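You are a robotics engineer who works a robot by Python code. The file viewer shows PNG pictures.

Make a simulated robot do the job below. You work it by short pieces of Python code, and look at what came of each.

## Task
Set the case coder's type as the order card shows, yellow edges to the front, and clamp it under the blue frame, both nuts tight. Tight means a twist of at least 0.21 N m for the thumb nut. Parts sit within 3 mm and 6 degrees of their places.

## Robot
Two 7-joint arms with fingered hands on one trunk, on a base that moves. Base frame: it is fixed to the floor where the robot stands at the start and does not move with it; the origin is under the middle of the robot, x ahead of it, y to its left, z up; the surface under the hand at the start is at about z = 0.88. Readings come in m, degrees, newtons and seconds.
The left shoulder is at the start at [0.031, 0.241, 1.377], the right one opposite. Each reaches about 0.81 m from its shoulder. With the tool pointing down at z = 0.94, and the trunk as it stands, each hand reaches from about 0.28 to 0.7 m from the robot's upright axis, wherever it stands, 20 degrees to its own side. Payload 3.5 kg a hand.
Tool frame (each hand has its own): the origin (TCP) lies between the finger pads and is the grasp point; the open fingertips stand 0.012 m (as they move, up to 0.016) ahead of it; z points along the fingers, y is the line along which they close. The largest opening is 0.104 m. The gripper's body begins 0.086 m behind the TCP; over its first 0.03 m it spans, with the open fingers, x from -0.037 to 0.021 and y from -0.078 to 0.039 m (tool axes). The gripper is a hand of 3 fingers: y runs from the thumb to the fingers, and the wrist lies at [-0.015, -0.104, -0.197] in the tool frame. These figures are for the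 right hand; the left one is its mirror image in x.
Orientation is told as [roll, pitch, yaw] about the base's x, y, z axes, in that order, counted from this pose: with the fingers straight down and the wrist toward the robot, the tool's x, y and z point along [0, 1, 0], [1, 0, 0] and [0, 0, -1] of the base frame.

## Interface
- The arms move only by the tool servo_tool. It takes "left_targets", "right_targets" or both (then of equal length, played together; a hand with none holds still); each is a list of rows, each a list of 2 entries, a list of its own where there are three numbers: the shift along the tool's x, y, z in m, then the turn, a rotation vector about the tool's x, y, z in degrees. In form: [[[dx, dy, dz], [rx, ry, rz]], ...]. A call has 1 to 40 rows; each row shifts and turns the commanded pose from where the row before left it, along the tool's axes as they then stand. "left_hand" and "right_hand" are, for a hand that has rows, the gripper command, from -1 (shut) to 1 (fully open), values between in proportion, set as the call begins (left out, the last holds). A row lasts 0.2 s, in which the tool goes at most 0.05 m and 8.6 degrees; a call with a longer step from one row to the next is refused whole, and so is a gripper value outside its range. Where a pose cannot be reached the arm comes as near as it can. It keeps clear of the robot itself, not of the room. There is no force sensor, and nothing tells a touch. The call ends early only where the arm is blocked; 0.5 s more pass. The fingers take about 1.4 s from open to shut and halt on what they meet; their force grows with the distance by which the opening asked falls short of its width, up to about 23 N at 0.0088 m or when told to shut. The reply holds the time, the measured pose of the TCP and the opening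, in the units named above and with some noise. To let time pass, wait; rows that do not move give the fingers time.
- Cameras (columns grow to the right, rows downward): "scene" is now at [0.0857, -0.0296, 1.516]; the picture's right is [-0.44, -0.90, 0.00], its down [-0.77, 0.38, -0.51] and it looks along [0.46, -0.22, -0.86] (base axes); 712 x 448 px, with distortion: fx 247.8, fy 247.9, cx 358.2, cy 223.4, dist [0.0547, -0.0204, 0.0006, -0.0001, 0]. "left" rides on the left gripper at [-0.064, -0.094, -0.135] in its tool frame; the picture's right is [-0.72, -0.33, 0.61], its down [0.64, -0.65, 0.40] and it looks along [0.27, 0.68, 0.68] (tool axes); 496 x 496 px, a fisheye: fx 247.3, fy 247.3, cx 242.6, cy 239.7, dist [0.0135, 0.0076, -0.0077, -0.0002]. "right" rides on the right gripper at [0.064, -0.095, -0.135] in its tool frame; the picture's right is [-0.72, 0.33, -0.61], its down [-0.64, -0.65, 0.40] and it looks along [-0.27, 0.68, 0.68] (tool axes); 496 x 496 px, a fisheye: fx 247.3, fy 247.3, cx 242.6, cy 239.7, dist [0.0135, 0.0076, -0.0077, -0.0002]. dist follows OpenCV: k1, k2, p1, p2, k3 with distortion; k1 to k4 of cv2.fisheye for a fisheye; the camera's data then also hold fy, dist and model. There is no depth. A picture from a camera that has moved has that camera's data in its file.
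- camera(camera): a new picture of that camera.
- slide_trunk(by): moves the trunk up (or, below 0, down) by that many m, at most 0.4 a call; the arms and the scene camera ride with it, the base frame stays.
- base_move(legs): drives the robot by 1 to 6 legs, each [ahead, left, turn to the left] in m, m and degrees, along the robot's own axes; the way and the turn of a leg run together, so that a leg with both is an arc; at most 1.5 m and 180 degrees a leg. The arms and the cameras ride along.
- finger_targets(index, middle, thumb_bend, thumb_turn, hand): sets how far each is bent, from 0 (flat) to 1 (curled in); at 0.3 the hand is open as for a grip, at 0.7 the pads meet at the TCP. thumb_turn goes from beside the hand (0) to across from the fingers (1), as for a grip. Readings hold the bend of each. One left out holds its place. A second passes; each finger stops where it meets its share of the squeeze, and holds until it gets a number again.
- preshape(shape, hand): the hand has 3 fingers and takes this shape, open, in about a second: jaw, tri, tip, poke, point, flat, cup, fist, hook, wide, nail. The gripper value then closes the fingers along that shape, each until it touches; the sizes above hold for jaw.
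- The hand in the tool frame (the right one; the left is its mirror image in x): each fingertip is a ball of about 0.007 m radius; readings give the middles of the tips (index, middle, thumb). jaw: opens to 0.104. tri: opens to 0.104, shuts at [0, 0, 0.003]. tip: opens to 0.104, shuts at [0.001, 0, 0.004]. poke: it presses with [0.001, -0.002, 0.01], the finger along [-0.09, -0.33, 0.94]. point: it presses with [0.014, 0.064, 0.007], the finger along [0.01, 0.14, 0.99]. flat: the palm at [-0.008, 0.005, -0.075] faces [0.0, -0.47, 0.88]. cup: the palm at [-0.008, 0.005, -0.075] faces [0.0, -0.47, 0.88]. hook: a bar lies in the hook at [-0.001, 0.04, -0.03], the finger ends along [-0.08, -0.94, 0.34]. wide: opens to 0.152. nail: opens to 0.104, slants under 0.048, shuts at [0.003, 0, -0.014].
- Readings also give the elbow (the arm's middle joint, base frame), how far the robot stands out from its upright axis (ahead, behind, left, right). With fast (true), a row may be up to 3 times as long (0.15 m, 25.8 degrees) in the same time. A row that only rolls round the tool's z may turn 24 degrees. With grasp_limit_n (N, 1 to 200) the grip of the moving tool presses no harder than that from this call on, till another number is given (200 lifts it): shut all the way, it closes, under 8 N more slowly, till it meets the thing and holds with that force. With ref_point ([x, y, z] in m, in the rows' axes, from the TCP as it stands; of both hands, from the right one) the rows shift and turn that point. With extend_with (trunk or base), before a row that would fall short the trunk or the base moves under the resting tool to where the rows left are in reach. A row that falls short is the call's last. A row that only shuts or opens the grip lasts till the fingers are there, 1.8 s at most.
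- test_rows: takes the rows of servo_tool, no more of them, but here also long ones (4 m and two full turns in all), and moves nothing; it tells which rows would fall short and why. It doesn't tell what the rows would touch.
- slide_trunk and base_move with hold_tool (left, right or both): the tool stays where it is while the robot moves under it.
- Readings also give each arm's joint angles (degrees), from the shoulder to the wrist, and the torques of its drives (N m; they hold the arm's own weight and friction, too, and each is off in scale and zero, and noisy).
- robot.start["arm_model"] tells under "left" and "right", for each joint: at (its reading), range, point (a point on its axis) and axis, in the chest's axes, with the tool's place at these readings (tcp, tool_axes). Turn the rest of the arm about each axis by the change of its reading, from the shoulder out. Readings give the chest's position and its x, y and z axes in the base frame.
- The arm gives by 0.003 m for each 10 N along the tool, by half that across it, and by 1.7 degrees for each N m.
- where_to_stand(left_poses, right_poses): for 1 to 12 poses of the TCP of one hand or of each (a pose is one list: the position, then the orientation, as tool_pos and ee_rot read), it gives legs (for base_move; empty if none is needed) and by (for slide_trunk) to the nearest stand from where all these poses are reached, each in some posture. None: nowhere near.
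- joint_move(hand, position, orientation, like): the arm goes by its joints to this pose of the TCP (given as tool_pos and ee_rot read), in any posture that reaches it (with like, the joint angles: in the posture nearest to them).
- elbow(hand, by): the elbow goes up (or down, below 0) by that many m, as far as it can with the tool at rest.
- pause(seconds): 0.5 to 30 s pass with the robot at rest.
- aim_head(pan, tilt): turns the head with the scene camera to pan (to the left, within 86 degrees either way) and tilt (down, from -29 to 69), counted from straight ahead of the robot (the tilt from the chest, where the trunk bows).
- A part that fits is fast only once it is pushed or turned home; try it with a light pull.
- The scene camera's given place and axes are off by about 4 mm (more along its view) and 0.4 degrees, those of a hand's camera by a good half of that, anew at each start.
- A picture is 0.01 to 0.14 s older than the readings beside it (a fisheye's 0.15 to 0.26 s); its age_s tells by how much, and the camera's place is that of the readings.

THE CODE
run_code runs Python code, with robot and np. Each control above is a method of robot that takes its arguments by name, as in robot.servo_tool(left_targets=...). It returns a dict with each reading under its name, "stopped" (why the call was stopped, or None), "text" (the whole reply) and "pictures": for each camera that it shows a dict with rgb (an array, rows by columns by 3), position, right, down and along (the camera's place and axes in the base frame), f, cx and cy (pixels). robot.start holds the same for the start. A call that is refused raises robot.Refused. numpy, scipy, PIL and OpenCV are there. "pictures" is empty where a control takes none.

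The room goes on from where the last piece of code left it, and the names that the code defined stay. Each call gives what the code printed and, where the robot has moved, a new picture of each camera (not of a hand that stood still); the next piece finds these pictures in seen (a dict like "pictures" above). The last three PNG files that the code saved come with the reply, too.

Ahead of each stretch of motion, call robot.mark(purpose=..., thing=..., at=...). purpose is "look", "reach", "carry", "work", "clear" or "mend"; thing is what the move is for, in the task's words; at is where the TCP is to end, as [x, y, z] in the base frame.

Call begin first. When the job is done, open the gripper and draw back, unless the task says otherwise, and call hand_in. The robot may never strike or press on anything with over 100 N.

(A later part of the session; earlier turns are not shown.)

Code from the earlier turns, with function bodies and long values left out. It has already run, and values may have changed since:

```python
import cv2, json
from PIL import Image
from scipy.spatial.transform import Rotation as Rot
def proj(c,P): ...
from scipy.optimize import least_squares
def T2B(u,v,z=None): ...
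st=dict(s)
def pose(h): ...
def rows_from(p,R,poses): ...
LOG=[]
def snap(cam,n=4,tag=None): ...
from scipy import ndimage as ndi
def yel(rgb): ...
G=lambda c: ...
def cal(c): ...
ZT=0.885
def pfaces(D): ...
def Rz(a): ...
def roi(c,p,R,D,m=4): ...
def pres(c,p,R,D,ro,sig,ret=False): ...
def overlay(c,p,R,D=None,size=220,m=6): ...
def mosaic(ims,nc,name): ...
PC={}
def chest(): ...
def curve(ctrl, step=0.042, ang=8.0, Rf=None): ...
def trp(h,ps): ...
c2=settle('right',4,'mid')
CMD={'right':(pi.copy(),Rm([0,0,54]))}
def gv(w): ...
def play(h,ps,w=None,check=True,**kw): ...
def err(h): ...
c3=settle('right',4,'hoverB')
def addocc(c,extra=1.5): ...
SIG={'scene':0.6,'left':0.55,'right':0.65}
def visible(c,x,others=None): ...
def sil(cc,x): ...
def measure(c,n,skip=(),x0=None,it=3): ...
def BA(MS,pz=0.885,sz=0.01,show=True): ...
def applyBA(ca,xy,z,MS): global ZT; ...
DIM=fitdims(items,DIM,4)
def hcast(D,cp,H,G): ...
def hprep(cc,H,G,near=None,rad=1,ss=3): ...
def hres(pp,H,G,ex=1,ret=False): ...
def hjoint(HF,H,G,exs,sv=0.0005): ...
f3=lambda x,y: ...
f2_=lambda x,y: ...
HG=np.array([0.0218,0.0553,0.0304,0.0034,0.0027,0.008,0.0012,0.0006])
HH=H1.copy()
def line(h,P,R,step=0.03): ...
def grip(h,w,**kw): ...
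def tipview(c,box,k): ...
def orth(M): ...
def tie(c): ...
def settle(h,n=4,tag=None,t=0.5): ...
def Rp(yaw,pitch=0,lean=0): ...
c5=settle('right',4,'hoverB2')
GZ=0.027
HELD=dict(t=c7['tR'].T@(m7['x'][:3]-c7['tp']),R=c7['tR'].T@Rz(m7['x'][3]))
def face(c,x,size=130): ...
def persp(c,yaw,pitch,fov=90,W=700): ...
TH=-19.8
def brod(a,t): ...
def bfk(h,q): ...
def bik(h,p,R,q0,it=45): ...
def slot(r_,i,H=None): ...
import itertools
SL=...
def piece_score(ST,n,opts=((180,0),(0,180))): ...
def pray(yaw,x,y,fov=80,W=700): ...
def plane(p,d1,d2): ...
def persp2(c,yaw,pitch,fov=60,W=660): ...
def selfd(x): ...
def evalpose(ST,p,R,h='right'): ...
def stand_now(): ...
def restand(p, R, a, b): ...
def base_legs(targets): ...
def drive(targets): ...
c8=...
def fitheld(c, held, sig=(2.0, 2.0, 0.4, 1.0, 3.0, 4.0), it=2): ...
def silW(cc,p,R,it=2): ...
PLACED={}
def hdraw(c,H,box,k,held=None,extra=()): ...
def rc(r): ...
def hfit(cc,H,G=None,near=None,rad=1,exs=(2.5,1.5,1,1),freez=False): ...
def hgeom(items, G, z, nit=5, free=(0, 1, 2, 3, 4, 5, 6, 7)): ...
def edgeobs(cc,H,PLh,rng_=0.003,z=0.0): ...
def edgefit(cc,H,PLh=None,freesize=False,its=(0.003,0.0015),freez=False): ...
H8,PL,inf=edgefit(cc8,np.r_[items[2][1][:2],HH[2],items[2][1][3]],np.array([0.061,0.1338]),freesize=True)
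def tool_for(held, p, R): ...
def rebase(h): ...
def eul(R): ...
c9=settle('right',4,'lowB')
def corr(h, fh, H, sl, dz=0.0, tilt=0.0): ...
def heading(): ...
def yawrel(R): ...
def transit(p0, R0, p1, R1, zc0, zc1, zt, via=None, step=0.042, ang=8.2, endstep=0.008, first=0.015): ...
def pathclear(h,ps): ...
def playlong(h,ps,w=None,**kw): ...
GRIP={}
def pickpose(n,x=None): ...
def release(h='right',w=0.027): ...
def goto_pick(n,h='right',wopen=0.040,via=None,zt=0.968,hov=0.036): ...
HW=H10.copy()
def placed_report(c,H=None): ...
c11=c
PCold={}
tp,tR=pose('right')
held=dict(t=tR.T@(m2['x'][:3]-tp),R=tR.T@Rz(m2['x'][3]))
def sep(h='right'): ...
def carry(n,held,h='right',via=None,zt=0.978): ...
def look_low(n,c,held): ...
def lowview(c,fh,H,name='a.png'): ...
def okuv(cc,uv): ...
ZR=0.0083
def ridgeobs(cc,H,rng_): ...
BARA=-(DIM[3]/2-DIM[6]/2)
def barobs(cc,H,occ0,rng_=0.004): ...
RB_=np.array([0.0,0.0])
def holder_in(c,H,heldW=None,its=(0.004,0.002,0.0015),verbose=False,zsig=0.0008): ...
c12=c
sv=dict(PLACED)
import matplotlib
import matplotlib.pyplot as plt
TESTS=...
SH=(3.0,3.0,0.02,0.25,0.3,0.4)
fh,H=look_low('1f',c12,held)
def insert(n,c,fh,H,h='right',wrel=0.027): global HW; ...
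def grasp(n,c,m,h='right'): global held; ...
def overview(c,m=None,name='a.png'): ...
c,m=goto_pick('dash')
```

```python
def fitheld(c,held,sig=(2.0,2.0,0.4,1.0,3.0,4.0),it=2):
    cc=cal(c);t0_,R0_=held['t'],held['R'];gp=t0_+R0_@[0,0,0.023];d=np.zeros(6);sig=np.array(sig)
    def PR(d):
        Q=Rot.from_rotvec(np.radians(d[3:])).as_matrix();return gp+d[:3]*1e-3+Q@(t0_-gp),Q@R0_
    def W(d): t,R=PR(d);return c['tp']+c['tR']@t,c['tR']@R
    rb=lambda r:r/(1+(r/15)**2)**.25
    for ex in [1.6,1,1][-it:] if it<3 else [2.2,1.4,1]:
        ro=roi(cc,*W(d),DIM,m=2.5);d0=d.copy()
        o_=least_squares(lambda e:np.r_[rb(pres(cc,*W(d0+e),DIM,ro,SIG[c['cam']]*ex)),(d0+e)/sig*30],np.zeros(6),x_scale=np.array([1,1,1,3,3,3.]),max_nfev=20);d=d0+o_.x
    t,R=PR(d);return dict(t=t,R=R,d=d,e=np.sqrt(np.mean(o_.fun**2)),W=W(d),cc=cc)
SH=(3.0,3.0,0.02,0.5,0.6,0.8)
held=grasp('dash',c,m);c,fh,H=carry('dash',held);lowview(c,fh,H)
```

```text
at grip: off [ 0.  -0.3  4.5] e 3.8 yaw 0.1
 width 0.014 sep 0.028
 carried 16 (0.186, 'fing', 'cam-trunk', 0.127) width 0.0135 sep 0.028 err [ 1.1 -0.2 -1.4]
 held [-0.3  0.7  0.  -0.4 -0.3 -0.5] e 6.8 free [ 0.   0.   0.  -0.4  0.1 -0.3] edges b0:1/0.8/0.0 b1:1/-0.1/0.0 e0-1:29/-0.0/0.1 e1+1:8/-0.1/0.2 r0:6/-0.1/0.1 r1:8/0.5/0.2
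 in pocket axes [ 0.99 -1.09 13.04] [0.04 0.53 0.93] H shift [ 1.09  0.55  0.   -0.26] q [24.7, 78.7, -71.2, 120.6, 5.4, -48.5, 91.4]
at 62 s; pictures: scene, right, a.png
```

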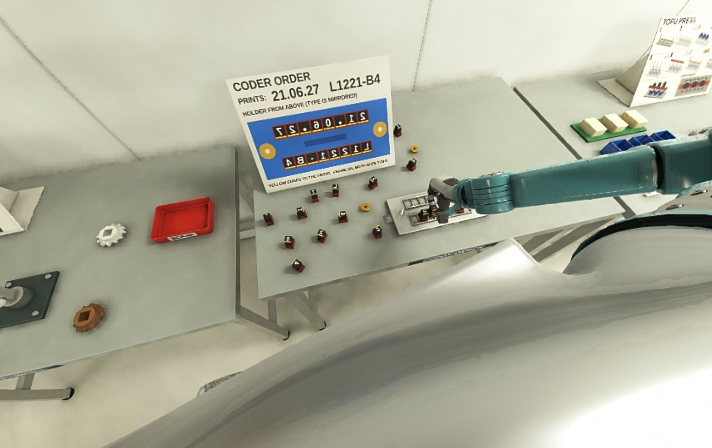

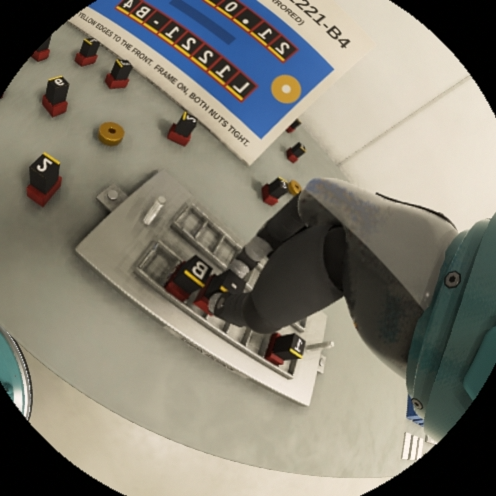

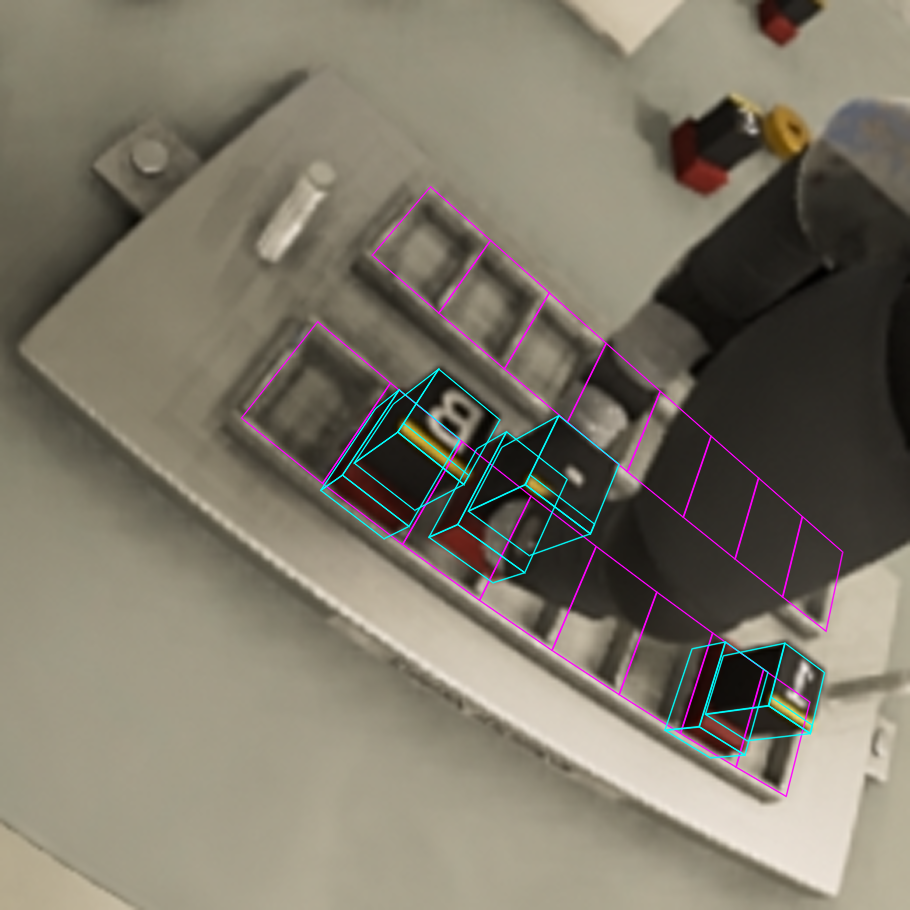

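```python
def look_low(n,c,held):
    W0=(c['tp']+c['tR']@held['t'],c['tR']@held['R']);H,inf=holder_in(c,HW,W0);cc=cal(c);hs=silW(cc,*W0,1);oc=c['occ'].copy()
    for k in PLACED:
        m_=silW(cc,slot(*k,H),Rz(H[3]+180),2);nearer=np.linalg.norm((slot(*k,H)-cc['position'])[:2])<np.linalg.norm((W0[0]-cc['position'])[:2])
        oc|=m_ if nearer else (m_&~ndi.binary_erosion(hs,iterations=3))
    c_=dict(c,occ=oc);fh=fitheld(c_,held,SH,it=3);ff=fitheld(c_,fh,(3,3,0.02,4,4,4),it=1);H,inf=holder_in(c,H,fh['W'])
    print(' held',fh['d'].round(1),'e',round(fh['e'],1),'free',ff['d'].round(1),'|',inf);print(' in pocket axes',(Rz(H[3]).T@(fh['W'][0]-slot(*SL[n],H))*1e3).round(2),eul(Rz(H[3]+180).T@fh['W'][1]),'H shift',((H-HW)*[1e3,1e3,1e3,1]).round(2),'q',c['q'])
    fh['free']=ff['d'];return fh,H
fh,H=look_low('dash',c,held);insert('dash',c,fh,H)
def fetch(n,**kw):
    global c,m,fh,H
    c,m=goto_pick(n,**kw);mosaic([overlay(m['cc'],m['x'][:3],Rz(m['x'][3]),size=260,m=12),face(c,m['x'],260)],2,'b.png')
    if m['e']>11 or np.abs(m['x'][:2]-PC[n][:2]).max()>0.006: raise RuntimeError('piece not as mapped')
    grasp(n,c,m);c,fh,H=carry(n,held);lowview(c,fh,H)
fetch('2c')
```

```text
held [-0.2  0.6  0.  -0.4 -0.2  0.2] e 5.5 free [-0.  -0.   0.  -0.3 -0.2  0.1] | b0:1/0.8/0.0 b1:1/-0.1/0.0 e0-1:29/-0.0/0.1 e1+1:8/-0.1/0.2 r0:6/-0.1/0.1 r1:8/0.5/0.2
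 in pocket axes [ 0.85 -0.93 13.03] [-0.08  0.51  0.22] H shift [ 1.08  0.56  0.12 -0.27] q [24.7, 78.7, -71.2, 120.6, 5.4, -48.5, 91.4]
 inserted: shift in hand px [0. 0.] 0.97 err [ 1.3 -1.3  0.2]
2c rows 26 (0.158, 'cam', 'cam-trunk', 0.171) seen-map [-0.5  0.2  0.   0.1] e 7.0 err [ 0.3  0.1 -0.8] q [64.4, 32.2, -91.0, 77.0, 97.1, -95.6, -134.5]
 at grip: off [ 0.8 -0.8  4.7] e 5.9 yaw -0.1
 width 0.0115 sep 0.0288
 carried 28 (0.167, 'cam', 'cam-trunk', 0.215) width 0.011 sep 0.0288 err [-0.2 -0.2  0.1]
 held [ 0.2 -0.3  0.  -0.1  0.   0.8] e 6.0 free [ 0.  -0.   0.  -0.1  0.1  0.4] | b0:2/0.8/0.2 b1:2/0.1/0.2 e0-1:29/-0.1/0.1 e1+1:5/-0.9/0.1 e1-1:4/0.4/0.0 r0:11/0.2/0.3 r1:16/-0.0/0.1
 in pocket axes [ 0.23  0.53 14.42] [-0.1   0.27 -1.07] H shift [-0.71 -0.24  0.13  0.13] q [38.1, 86.5, -88.0, 115.0, 2.9, -35.9, 97.4]
at 79 s; pictures: scene, right, b.png, a.png
```

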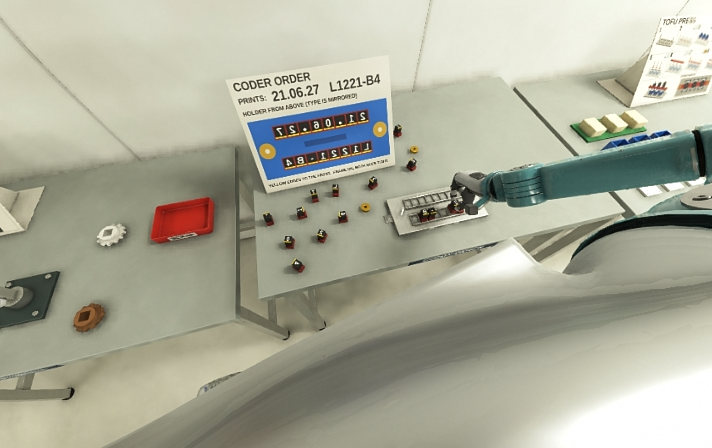

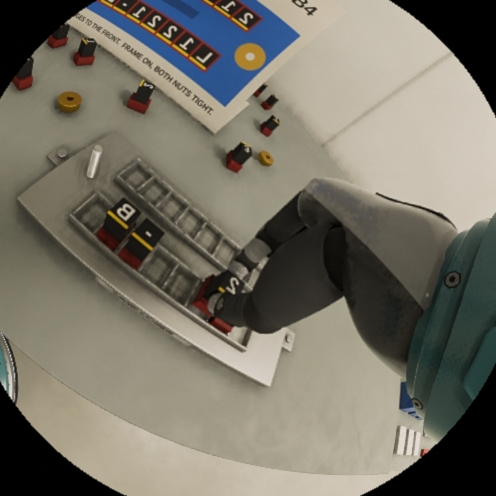

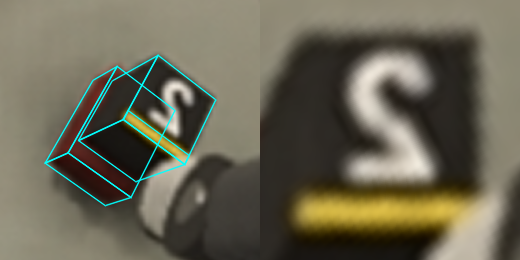

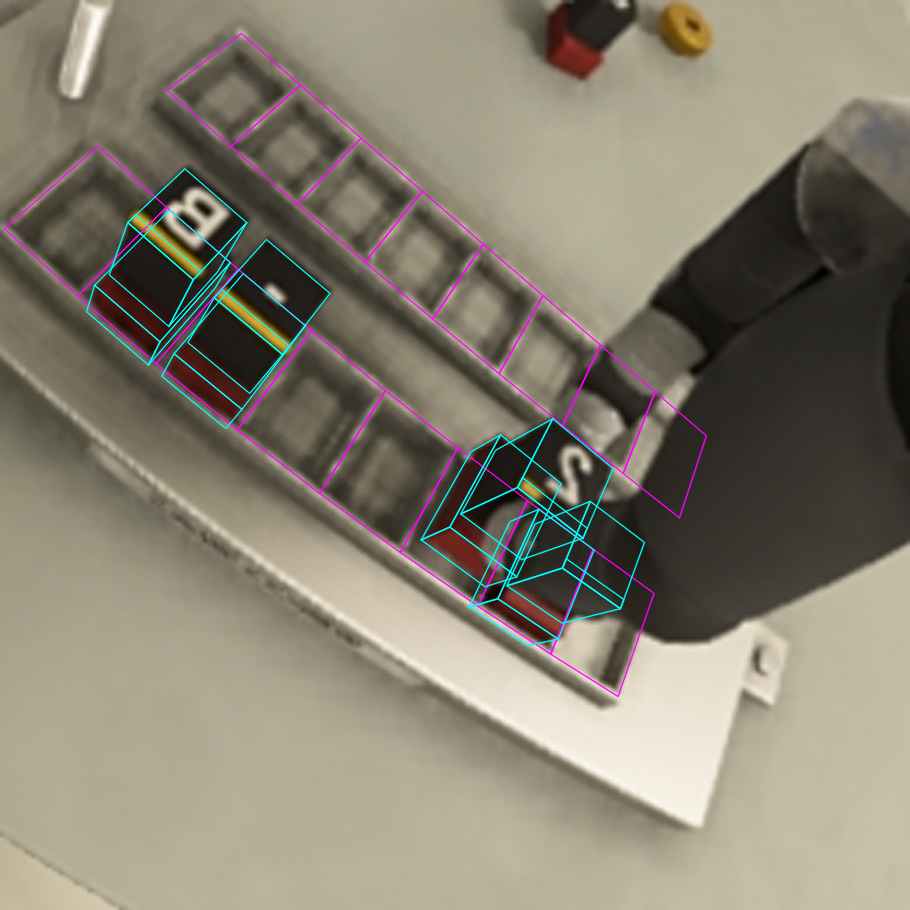

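```python
BARA+=0.0004
insert('2c',c,fh,H);fetch('1l')
```

```text
inserted: shift in hand px [0. 0.] 0.96 err [ 2.1 -0.3  0.9]
1l rows 15 (0.109, 'thumb', 'cam-trunk', 0.178) seen-map [0.  2.4 0.  0.6] e 4.9 err [ 2.1 -0.6  0.3] q [67.7, 17.8, -93.4, 56.5, 109.9, -44.4, -60.3]
 at grip: off [ 0.9 -0.6  3.5] e 5.2 yaw -0.4
 width 0.0165 sep 0.0293
 carried 17 (0.116, 'thumb', 'cam-trunk', 0.161) width 0.016 sep 0.0293 err [ 0.9 -0.2 -0.7]
 held [-1.1 -0.9  0.   0.8  0.3  0.6] e 5.1 free [ 0.1 -0.1  0.   0.6  0.2  0.1] | b0:1/0.6/0.0 b1:1/-0.1/0.0 e0-1:29/-0.1/0.1 e1+1:8/-0.2/0.3 e1-1:4/1.1/0.0 r0:6/0.3/0.1 r1:10/0.3/0.1
 in pocket axes [-1.6  -1.35 13.92] [-0.47 -0.66 -0.7 ] H shift [ 1.42  0.08 -0.07 -0.09] q [44.4, 82.0, -93.9, 119.2, 3.5, -44.5, 97.6]
at 92 s; pictures: scene, right, b.png, a.png
```

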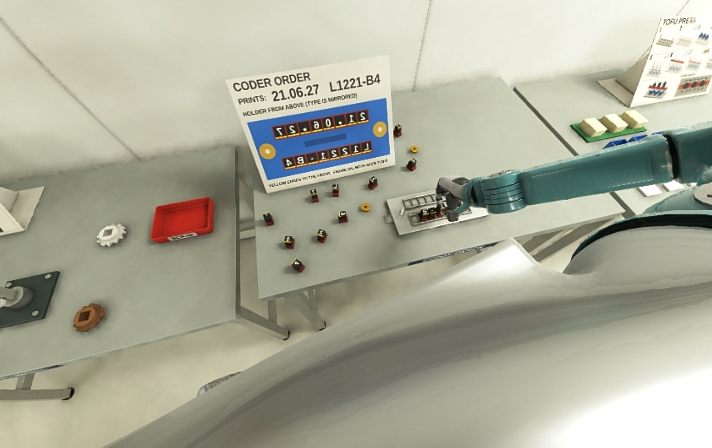

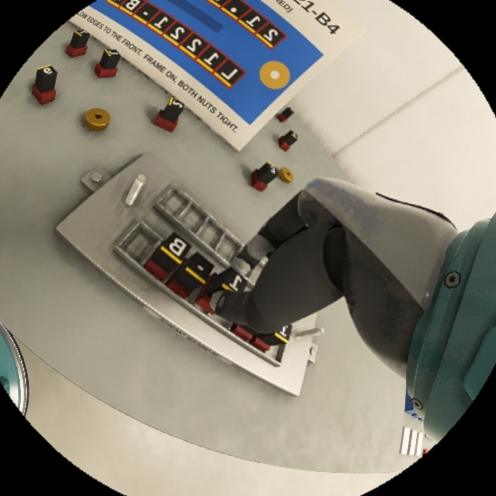

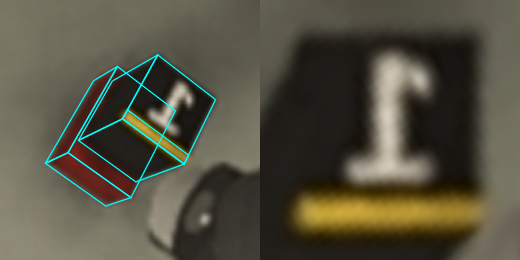

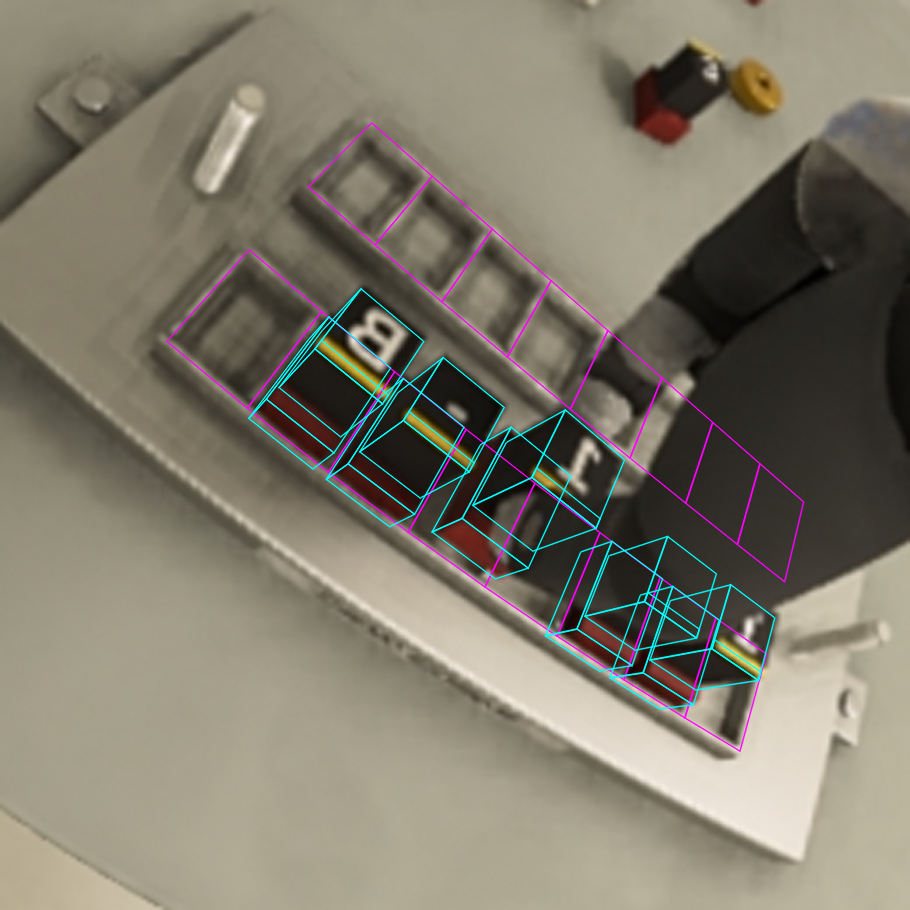

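```python
insert('1l',c,fh,H)
def pretest(n,h='right'):
    P,Q=pickpose(n);hd=dict(t=Q.T@(PC[n][:3]-P),R=Q.T@Rz(PC[n][3]));P2,Q2=tool_for(hd,slot(*SL[n],HW),Rz(HW[3]+180));p,R=CMD[h];up_=np.array([0,0,0.055])
    ps=[(p+up_*0.8,R)]+transit(p+up_*0.8,R,P+up_,Q,0,0,0.97,step=0.1,ang=14,endstep=1,first=1)+[(P,Q),(P+up_,Q)]+transit(P+up_,Q,P2+up_,Q2,0,0,0.978,step=0.1,ang=14,endstep=1,first=1)+[(P2,Q2)]
    t=robot.test_rows(**{h+'_targets':rows_from(p,R,ps)})['text'];return True if 'every row is in reach' in t else (len(ps),t)
r_=pretest('L');print(r_)
if r_ is True: fetch('L')
```

```text
inserted: shift in hand px [0. 0.] 0.96 err [1.  0.5 0.2]
True
L rows 11 (0.036, 'fing', 'cam-trunk', 0.183) seen-map [ 0.2  1.   0.  -1.3] e 10.5 err [ 0.7 -0.9  0.3] q [61.6, 25.7, -88.6, 80.1, 26.0, -74.4, 95.6]
 at grip: off [ 0.6 -1.   4.5] e 8.5 yaw -0.1
 width 0.017 sep 0.029
 carried 15 (0.045, 'fing', 'cam-trunk', 0.211) width 0.0158 sep 0.0287 err [0.6 0.4 0.4]
 held [-0.9  0.1 -0.  -0.7  0.4  0. ] e 5.2 free [-0.   0.  -0.  -0.3  0.2 -0.2] | b0:4/0.3/0.2 b1:4/0.2/0.3 e0-1:26/0.0/0.1 e1+1:1/-0.0/0.0 e1-1:1/0.9/0.0 r0:12/0.1/0.2 r1:18/-0.2/0.2
 in pocket axes [ 0.52 -0.34 14.24] [-0.6   0.79 -0.23] H shift [0.37 0.17 0.71 0.05] q [46.5, 90.2, -97.9, 110.1, 0.5, -27.2, 99.3]
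at 104 s; pictures: scene, right, b.png, a.png
```

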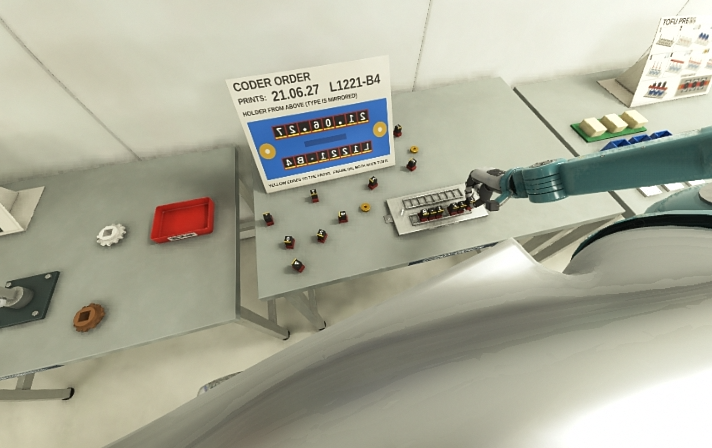

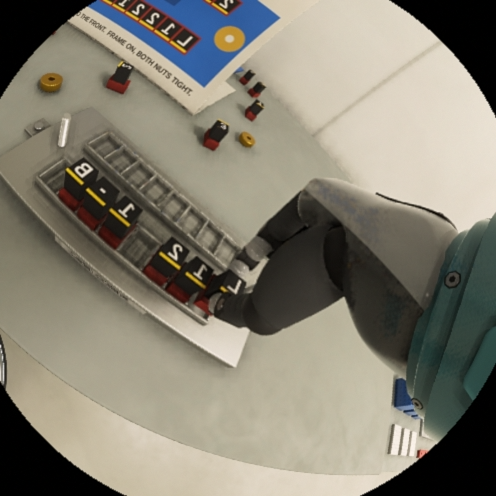

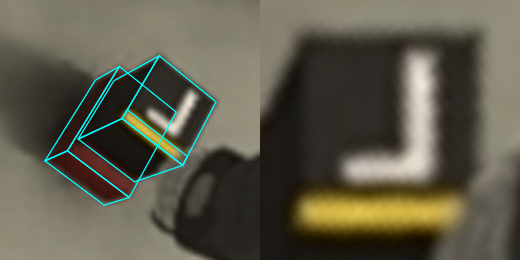

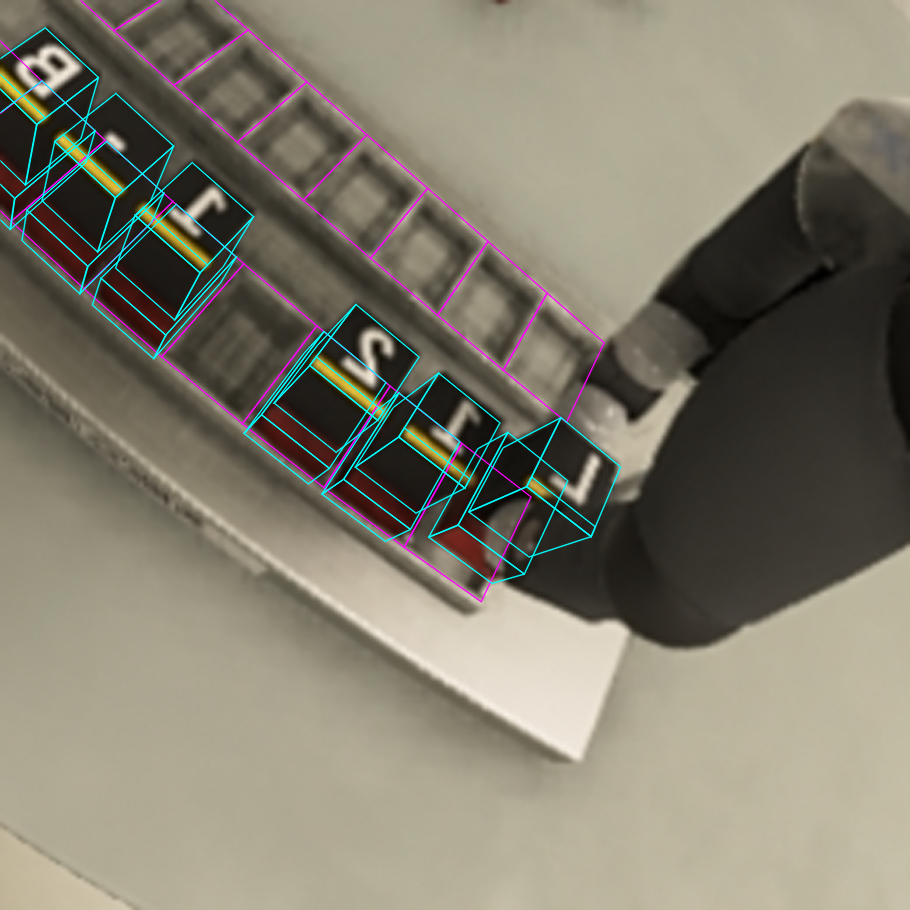

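```python
insert('L',c,fh,H)
GRIP['2b']=(180,0,0);r_=pretest('2b');print(r_)
if r_ is True: fetch('2b')
```

```text
inserted: shift in hand px [0. 0.] 0.99 err [-0.8  0.2  0.8]
True
2b rows 14 (0.166, 'fing', 'cam-trunk', 0.138) seen-map [ 0.   2.   0.  -0.9] e 9.0 err [ 1.1 -1.9 -0.5] q [52.8, 13.0, -88.0, 92.9, 21.6, -107.0, 123.3]
 at grip: off [ 1.8 -1.4  3.8] e 7.7 yaw -1.3
 width 0.016 sep 0.0289
 carried 14 (0.175, 'fing', 'cam-trunk', 0.134) width 0.0153 sep 0.0292 err [ 0.2 -0.  -0.5]
 held [-1.8 -0.3  0.   0.6 -0.1 -0.7] e 4.2 free [ 0.1 -0.   0.   0.5  0.  -0.4] | b0:2/0.4/0.2 b1:2/-0.1/0.0 e0-1:29/-0.1/0.1 e1+1:8/-0.2/0.2 e1-1:4/1.3/0.0 r0:6/0.4/0.1 r1:12/0.4/0.1
 in pocket axes [ 0.21 -1.08 14.04] [ 0.05 -0.71  0.23] H shift [-0.88 -0.41  0.02  0.1 ] q [47.3, 84.1, -96.9, 117.0, 4.2, -40.3, 97.1]
at 116 s; pictures: scene, right, b.png, a.png
```

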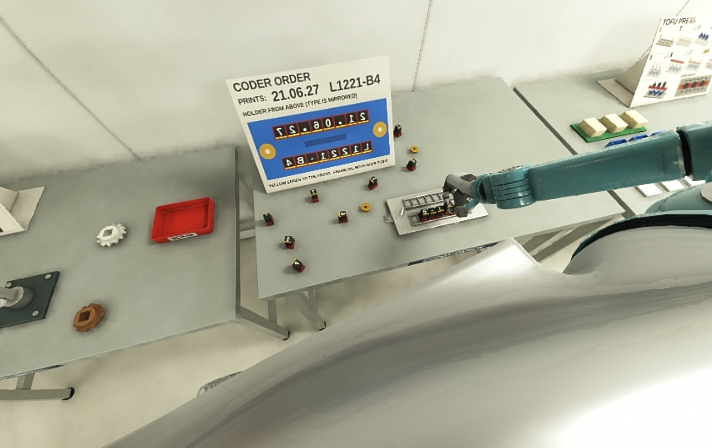

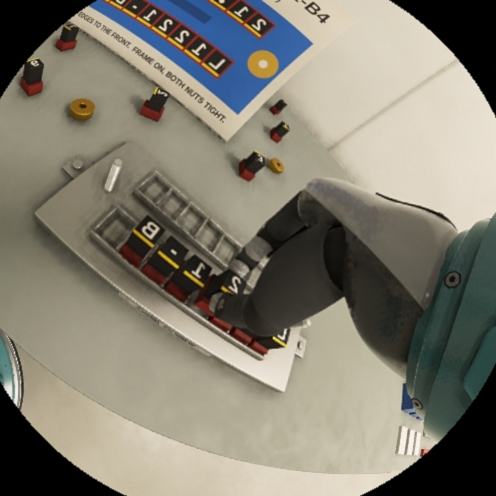

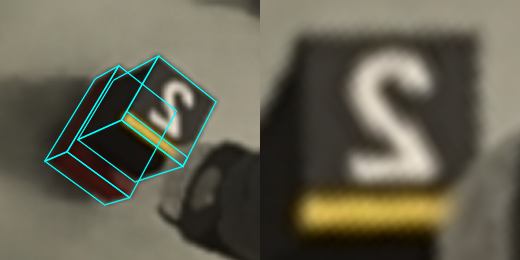

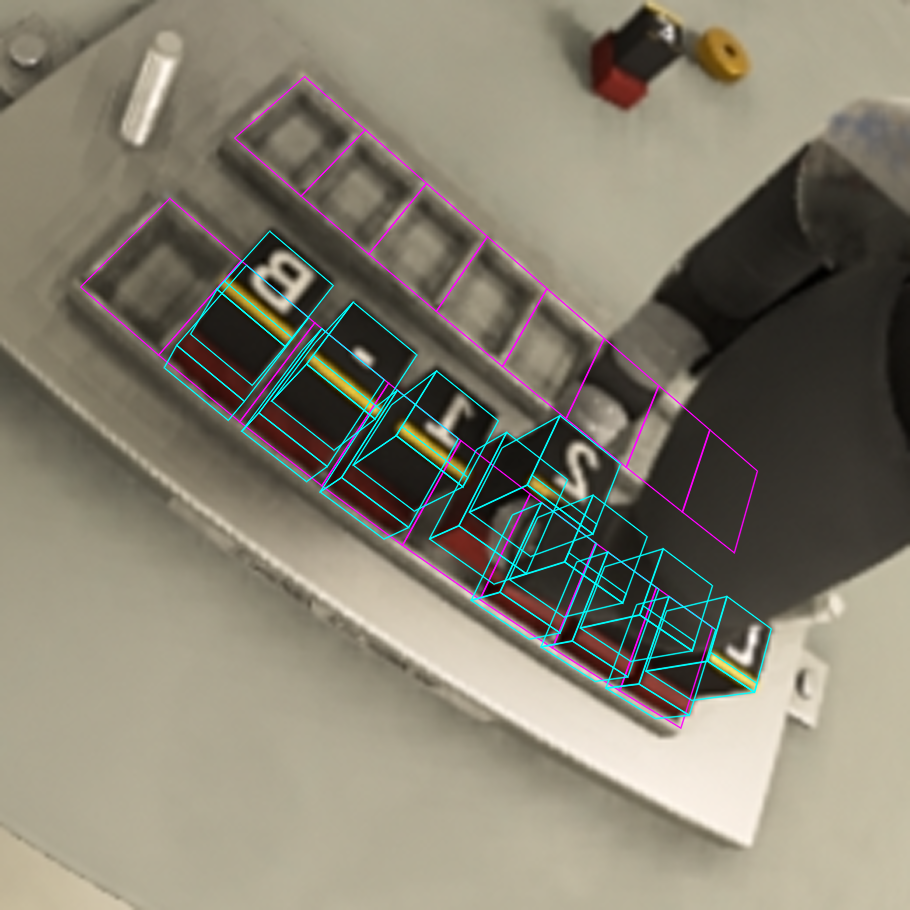

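```python
insert('2b',c,fh,H)
def grasp(n,c,m,h='right'):
    P,Q=pickpose(n,m['x']);cp,cR=CMD[h];P=cp+(P-c['tp'])*[1,1,0.5]+(P-cp)*[0,0,0.5];d=P[2]-cp[2]
    play(h,[(P+[0,0,-d*0.45],Q),(P+[0,0,0.003],Q),(P,Q)],check=False)
    cq=snap(h,1,'at'+n);cq['tp'],cq['tR']=pose(h);cq['tips']=np.array(st[h+'_fingertips']);addocc(tie(cq));mq=measure(cq,n,x0=m['x'],it=2)
    off=cq['tR'].T@(mq['x'][:3]+[0,0,0.023]-cq['tp']);print(' at grip: off',(off*1e3).round(1),'e',round(mq['e'],1),'yaw',round(mq['x'][3]-m['x'][3],1))
    if mq['e']>14 or np.abs((Rz(mq['x'][3]).T@cq['tR']@off)[:2]).max()>0.004: raise RuntimeError('piece not between the tips')
    grip(h,0.009,grasp_limit_n=6);tp,tR=pose(h);print(' width',st[h+'_width'],'sep',round(sep(h),4))
    x=m['x'].copy();x[:2]=0.5*(P[:2]+tp[:2]-CMD[h][0][:2])+0.5*mq['x'][:2]+0*x[:2];t=tR.T@(x[:3]-tp);Rr=tR.T@Rz(x[3]);gp=t+Rr@[0,0,0.023];tips=np.array(st[h+'_fingertips']);t[1]+=(tips[0,1]+tips[2,1])/2-gp[1]
    global held
    held=dict(t=t,R=Rr)
    if not 0.0245<sep(h)<0.033: raise RuntimeError('bad grip')
    PCold[n]=PC.pop(n);return held
def fetch(n,**kw):
    global c,m,fh,H
    c,m=goto_pick(n,**kw);mosaic([overlay(m['cc'],m['x'][:3],Rz(m['x'][3]),size=260,m=12),face(c,m['x'],260)],2,'b.png')
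    if m['e']>13 or np.abs(m['x'][:2]-PC[n][:2]).max()>0.006: raise RuntimeError('piece not as mapped')
    grasp(n,c,m);c,fh,H=carry(n,held);lowview(c,fh,H)
r_=pretest('4');print(r_)
if r_ is True: fetch('4')
```

```text
inserted: shift in hand px [-1.  0.] 0.92 err [ 0.5 -0.1  0.4]
True
4 rows 14 (0.197, 'fing', 'cam-trunk', 0.028) seen-map [0.  2.2 0.  1.7] e 5.3 err [ 2.3 -2.1 -1. ] q [58.9, 22.7, -100.7, 108.4, 17.9, -63.0, 70.4]
 at grip: off [ 0.6 -1.4  4.8] e 4.3 yaw -1.7
 width 0.0179 sep 0.0299
 carried 21 (0.177, 'fore', 'cam-trunk', 0.027) width 0.0139 sep 0.0279 err [0.4 0.1 0.1]
 held [ 0.3  0.7  0.  -0.  -0.3  1.3] e 3.2 free [-0.   0.   0.   0.3 -1.4  2.2] | b0:6/-0.7/0.4 b1:6/-0.0/0.4 e0+1:19/0.1/0.4 e0-1:1/1.6/0.0 r0:15/-0.1/0.4 r1:16/0.0/0.5
 in pocket axes [-2.01 -1.72 13.58] [-0.08  0.27 -1.1 ] H shift [ 1.79  1.04  1.08 -0.28] q [77.7, 45.2, -116.9, 75.9, 114.3, -80.5, -145.0]
at 130 s; pictures: scene, right, b.png, a.png
```

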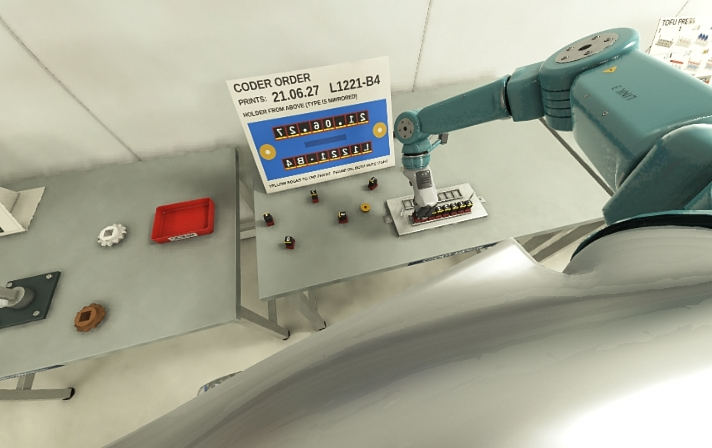

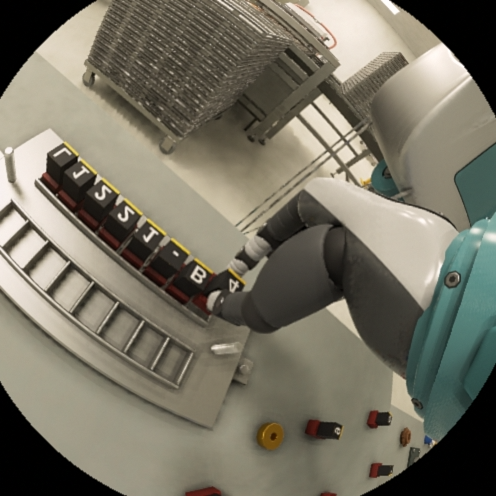

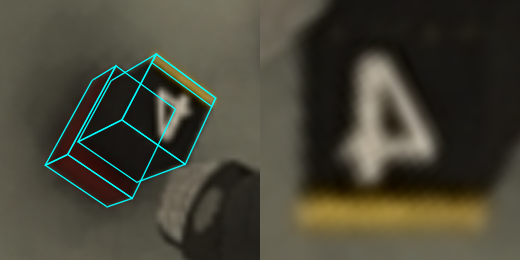

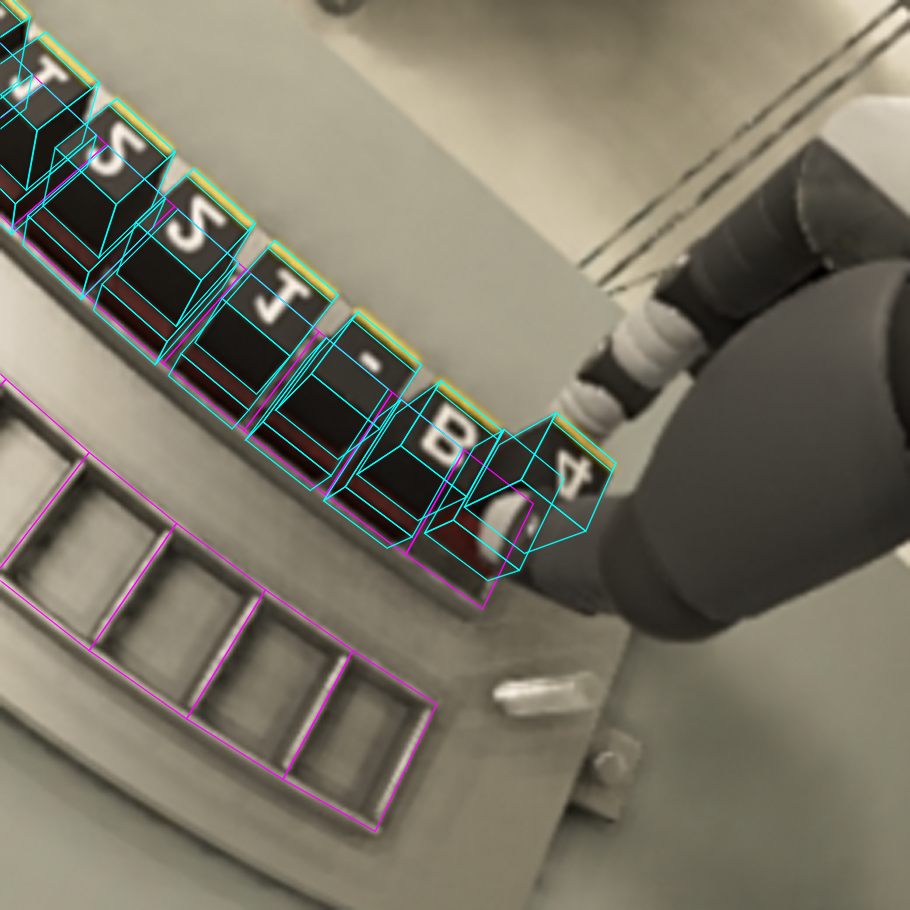

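```python
BARA-=0.0004
src=open('/dev/null').read()
_old=barobs
def barobs(cc,H,occ0,rng_=0.004):
    d5=DIM[5];DIM[5]=d5+0.0009
    try: return _old(cc,H,occ0,rng_)
    finally: DIM[5]=d5
fh,H=look_low('4',c,held);insert('4',c,fh,H)
HH[:2]=HW[:2];HH[3]=HW[3]
ST=np.array(list(itertools.product([-0.01,-0.025],np.arange(-0.55,-0.19,0.05),[55,65,75,85,95],[0,-0.04,-0.08,-0.11])),float)
F={};LAM=(0,-8,-15,-22)
for n in('f2','fdot'):
    F[n]=np.array([np.minimum(np.minimum(*[evalpose(ST,PC[n][:3]+[0,0,GZ+dz],Rp(PC[n][3]+90,0,lam))[0] for dz in(0,.05)]),np.minimum(*[evalpose(ST,slot(*SL[n])+[0,0,GZ+dz],Rp(TH-90,0,lam))[0] for dz in(0,.05)])) for lam in LAM])
Mx=np.array([F[n].max(0) for n in F]);tot=Mx.min(0)
for i in np.argsort(-tot)[:14]: print(ST[i].round(2),{n:F[n][:,i].round().tolist() for n in F})
```

```text
held [ 0.2  0.7  0.   0.  -0.4  1.2] e 3.3 free [-0.   0.1  0.   0.3 -1.2  1.9] | b0:6/-0.3/0.3 b1:6/0.0/0.4 e0+1:19/0.1/0.4 e0-1:2/1.0/0.0 e1+1:3/-1.1/0.1 r0:15/-0.3/0.3 r1:16/-0.0/0.3
 in pocket axes [-1.96 -1.65 14.33] [-0.16  0.35 -1.04] H shift [ 1.89  1.02  0.33 -0.22] q [77.7, 45.2, -116.9, 75.9, 114.3, -80.5, -145.0]
 inserted: shift in hand px [0.5 0. ] 0.96 err [-1.2 -1.3  1. ]
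[-0.01 -0.45 75.   -0.11] {'f2': [-99.0, -99.0, -3.0, 14.0], 'fdot': [15.0, 15.0, 14.0, 10.0]}
[-0.01 -0.4  65.   -0.11] {'f2': [-99.0, -99.0, -99.0, 13.0], 'fdot': [16.0, 15.0, 14.0, 9.0]}
[-0.01 -0.4  75.   -0.11] {'f2': [-99.0, -99.0, 9.0, 13.0], 'fdot': [16.0, 15.0, 15.0, 13.0]}
[-0.01 -0.45 85.   -0.08] {'f2': [-99.0, -99.0, 13.0, -99.0], 'fdot': [-99.0, 6.0, 17.0, 10.0]}
[-0.01 -0.35 65.   -0.11] {'f2': [-99.0, -99.0, 9.0, 12.0], 'fdot': [17.0, 16.0, 15.0, 11.0]}
[-0.01 -0.5  95.   -0.11] {'f2': [-99.0, -99.0, 12.0, 10.0], 'fdot': [13.0, 13.0, 14.0, 10.0]}
[-0.01 -0.45 75.   -0.08] {'f2': [-99.0, -99.0, -99.0, 12.0], 'fdot': [17.0, 16.0, 15.0, 8.0]}
[-0.01 -0.4  75.   -0.08] {'f2': [-99.0, -99.0, 12.0, 12.0], 'fdot': [18.0, 17.0, 17.0, 11.0]}
[-0.01 -0.5  85.   -0.08] {'f2': [-99.0, -99.0, -99.0, 12.0], 'fdot': [-99.0, -99.0, 14.0, 7.0]}
[-0.02 -0.45 75.   -0.11] {'f2': [-99.0, -99.0, -99.0, 11.0], 'fdot': [14.0, 14.0, 13.0, 7.0]}
[-0.01 -0.4  65.   -0.08] {'f2': [-99.0, -99.0, -99.0, 11.0], 'fdot': [12.0, 17.0, 14.0, 7.0]}
[-0.02 -0.4  75.   -0.11] {'f2': [-99.0, -99.0, 5.0, 11.0], 'fdot': [15.0, 14.0, 13.0, 10.0]}
[-0.01 -0.35 65.   -0.08] {'f2': [-99.0, -99.0, -1.0, 10.0], 'fdot': [18.0, 18.0, 17.0, 9.0]}
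[-0.01 -0.5  85.   -0.11] {'f2': [-99.0, -99.0, -99.0, 14.0], 'fdot': [-99.0, 3.0, 10.0, 10.0]}
at 133 s; pictures: scene, right
```

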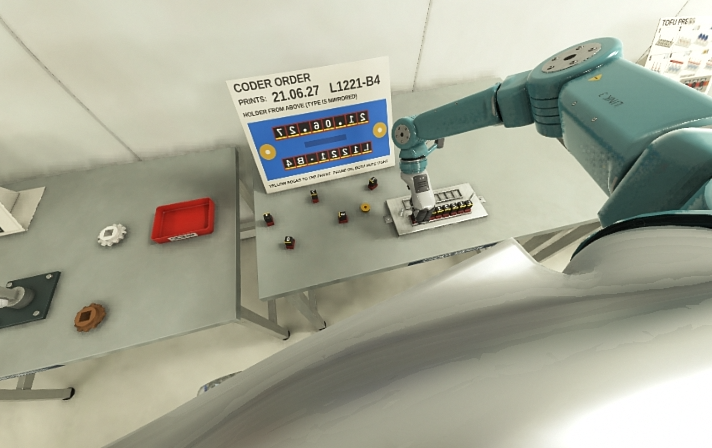

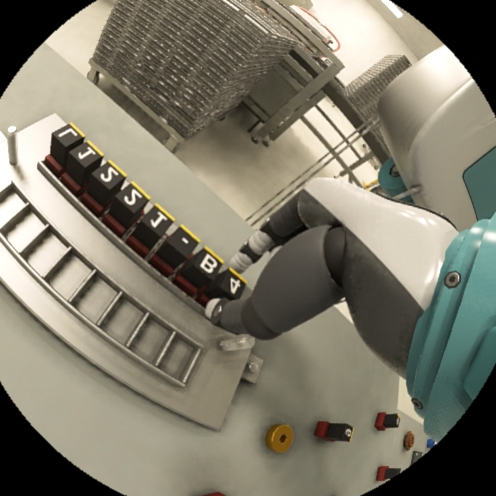

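```python
hv={c_['tag']:c_ for c_ in LOG if c_['tag']}
cA,cB,cC=hv['hover1f'],hv['hoverdash'],hv['hover2c']
def drawrobot(c_,k=2):
    cc=cal(c_);im=cv2.resize(c_['rgb'],None,fx=k,fy=k,interpolation=cv2.INTER_CUBIC);x,y,hd=c_['base'];a=np.radians(np.arange(0,361,5))
    for r_,z_,col in[(0.175,0.885,(255,0,255)),(0.24,0.15,(255,255,0))]:
        uv=proj(cc,np.c_[x+r_*np.cos(a),y+r_*np.sin(a),0*a+z_])
        for p_ in uv: cv2.circle(im,(int(p_[0]*k),int(p_[1]*k)),1,col,-1)
    uv=proj(cc,np.array([T2B(0.182,v,ZT) for v in np.arange(-0.6,0.27,0.01)]))
    for p_ in uv: cv2.circle(im,(int(p_[0]*k),int(p_[1]*k)),1,(0,0,255),-1)
    return im
Image.fromarray(drawrobot(cA)[:600,200:900]).resize((1400,1200),Image.BICUBIC).save('a.png');Image.fromarray(drawrobot(cB)[:800,:600]).resize((900,1200),Image.BICUBIC).save('b.png')
print(cal(cA)['position'],cal(cB)['position'],cA['base'])
```

```text
[ 0.16916925 -0.27666913  1.08403284] [ 0.11298588 -0.15807424  1.0846568 ] [-0.0877, 0.1115, -8.1]
at 133 s; pictures: a.png, b.png
```

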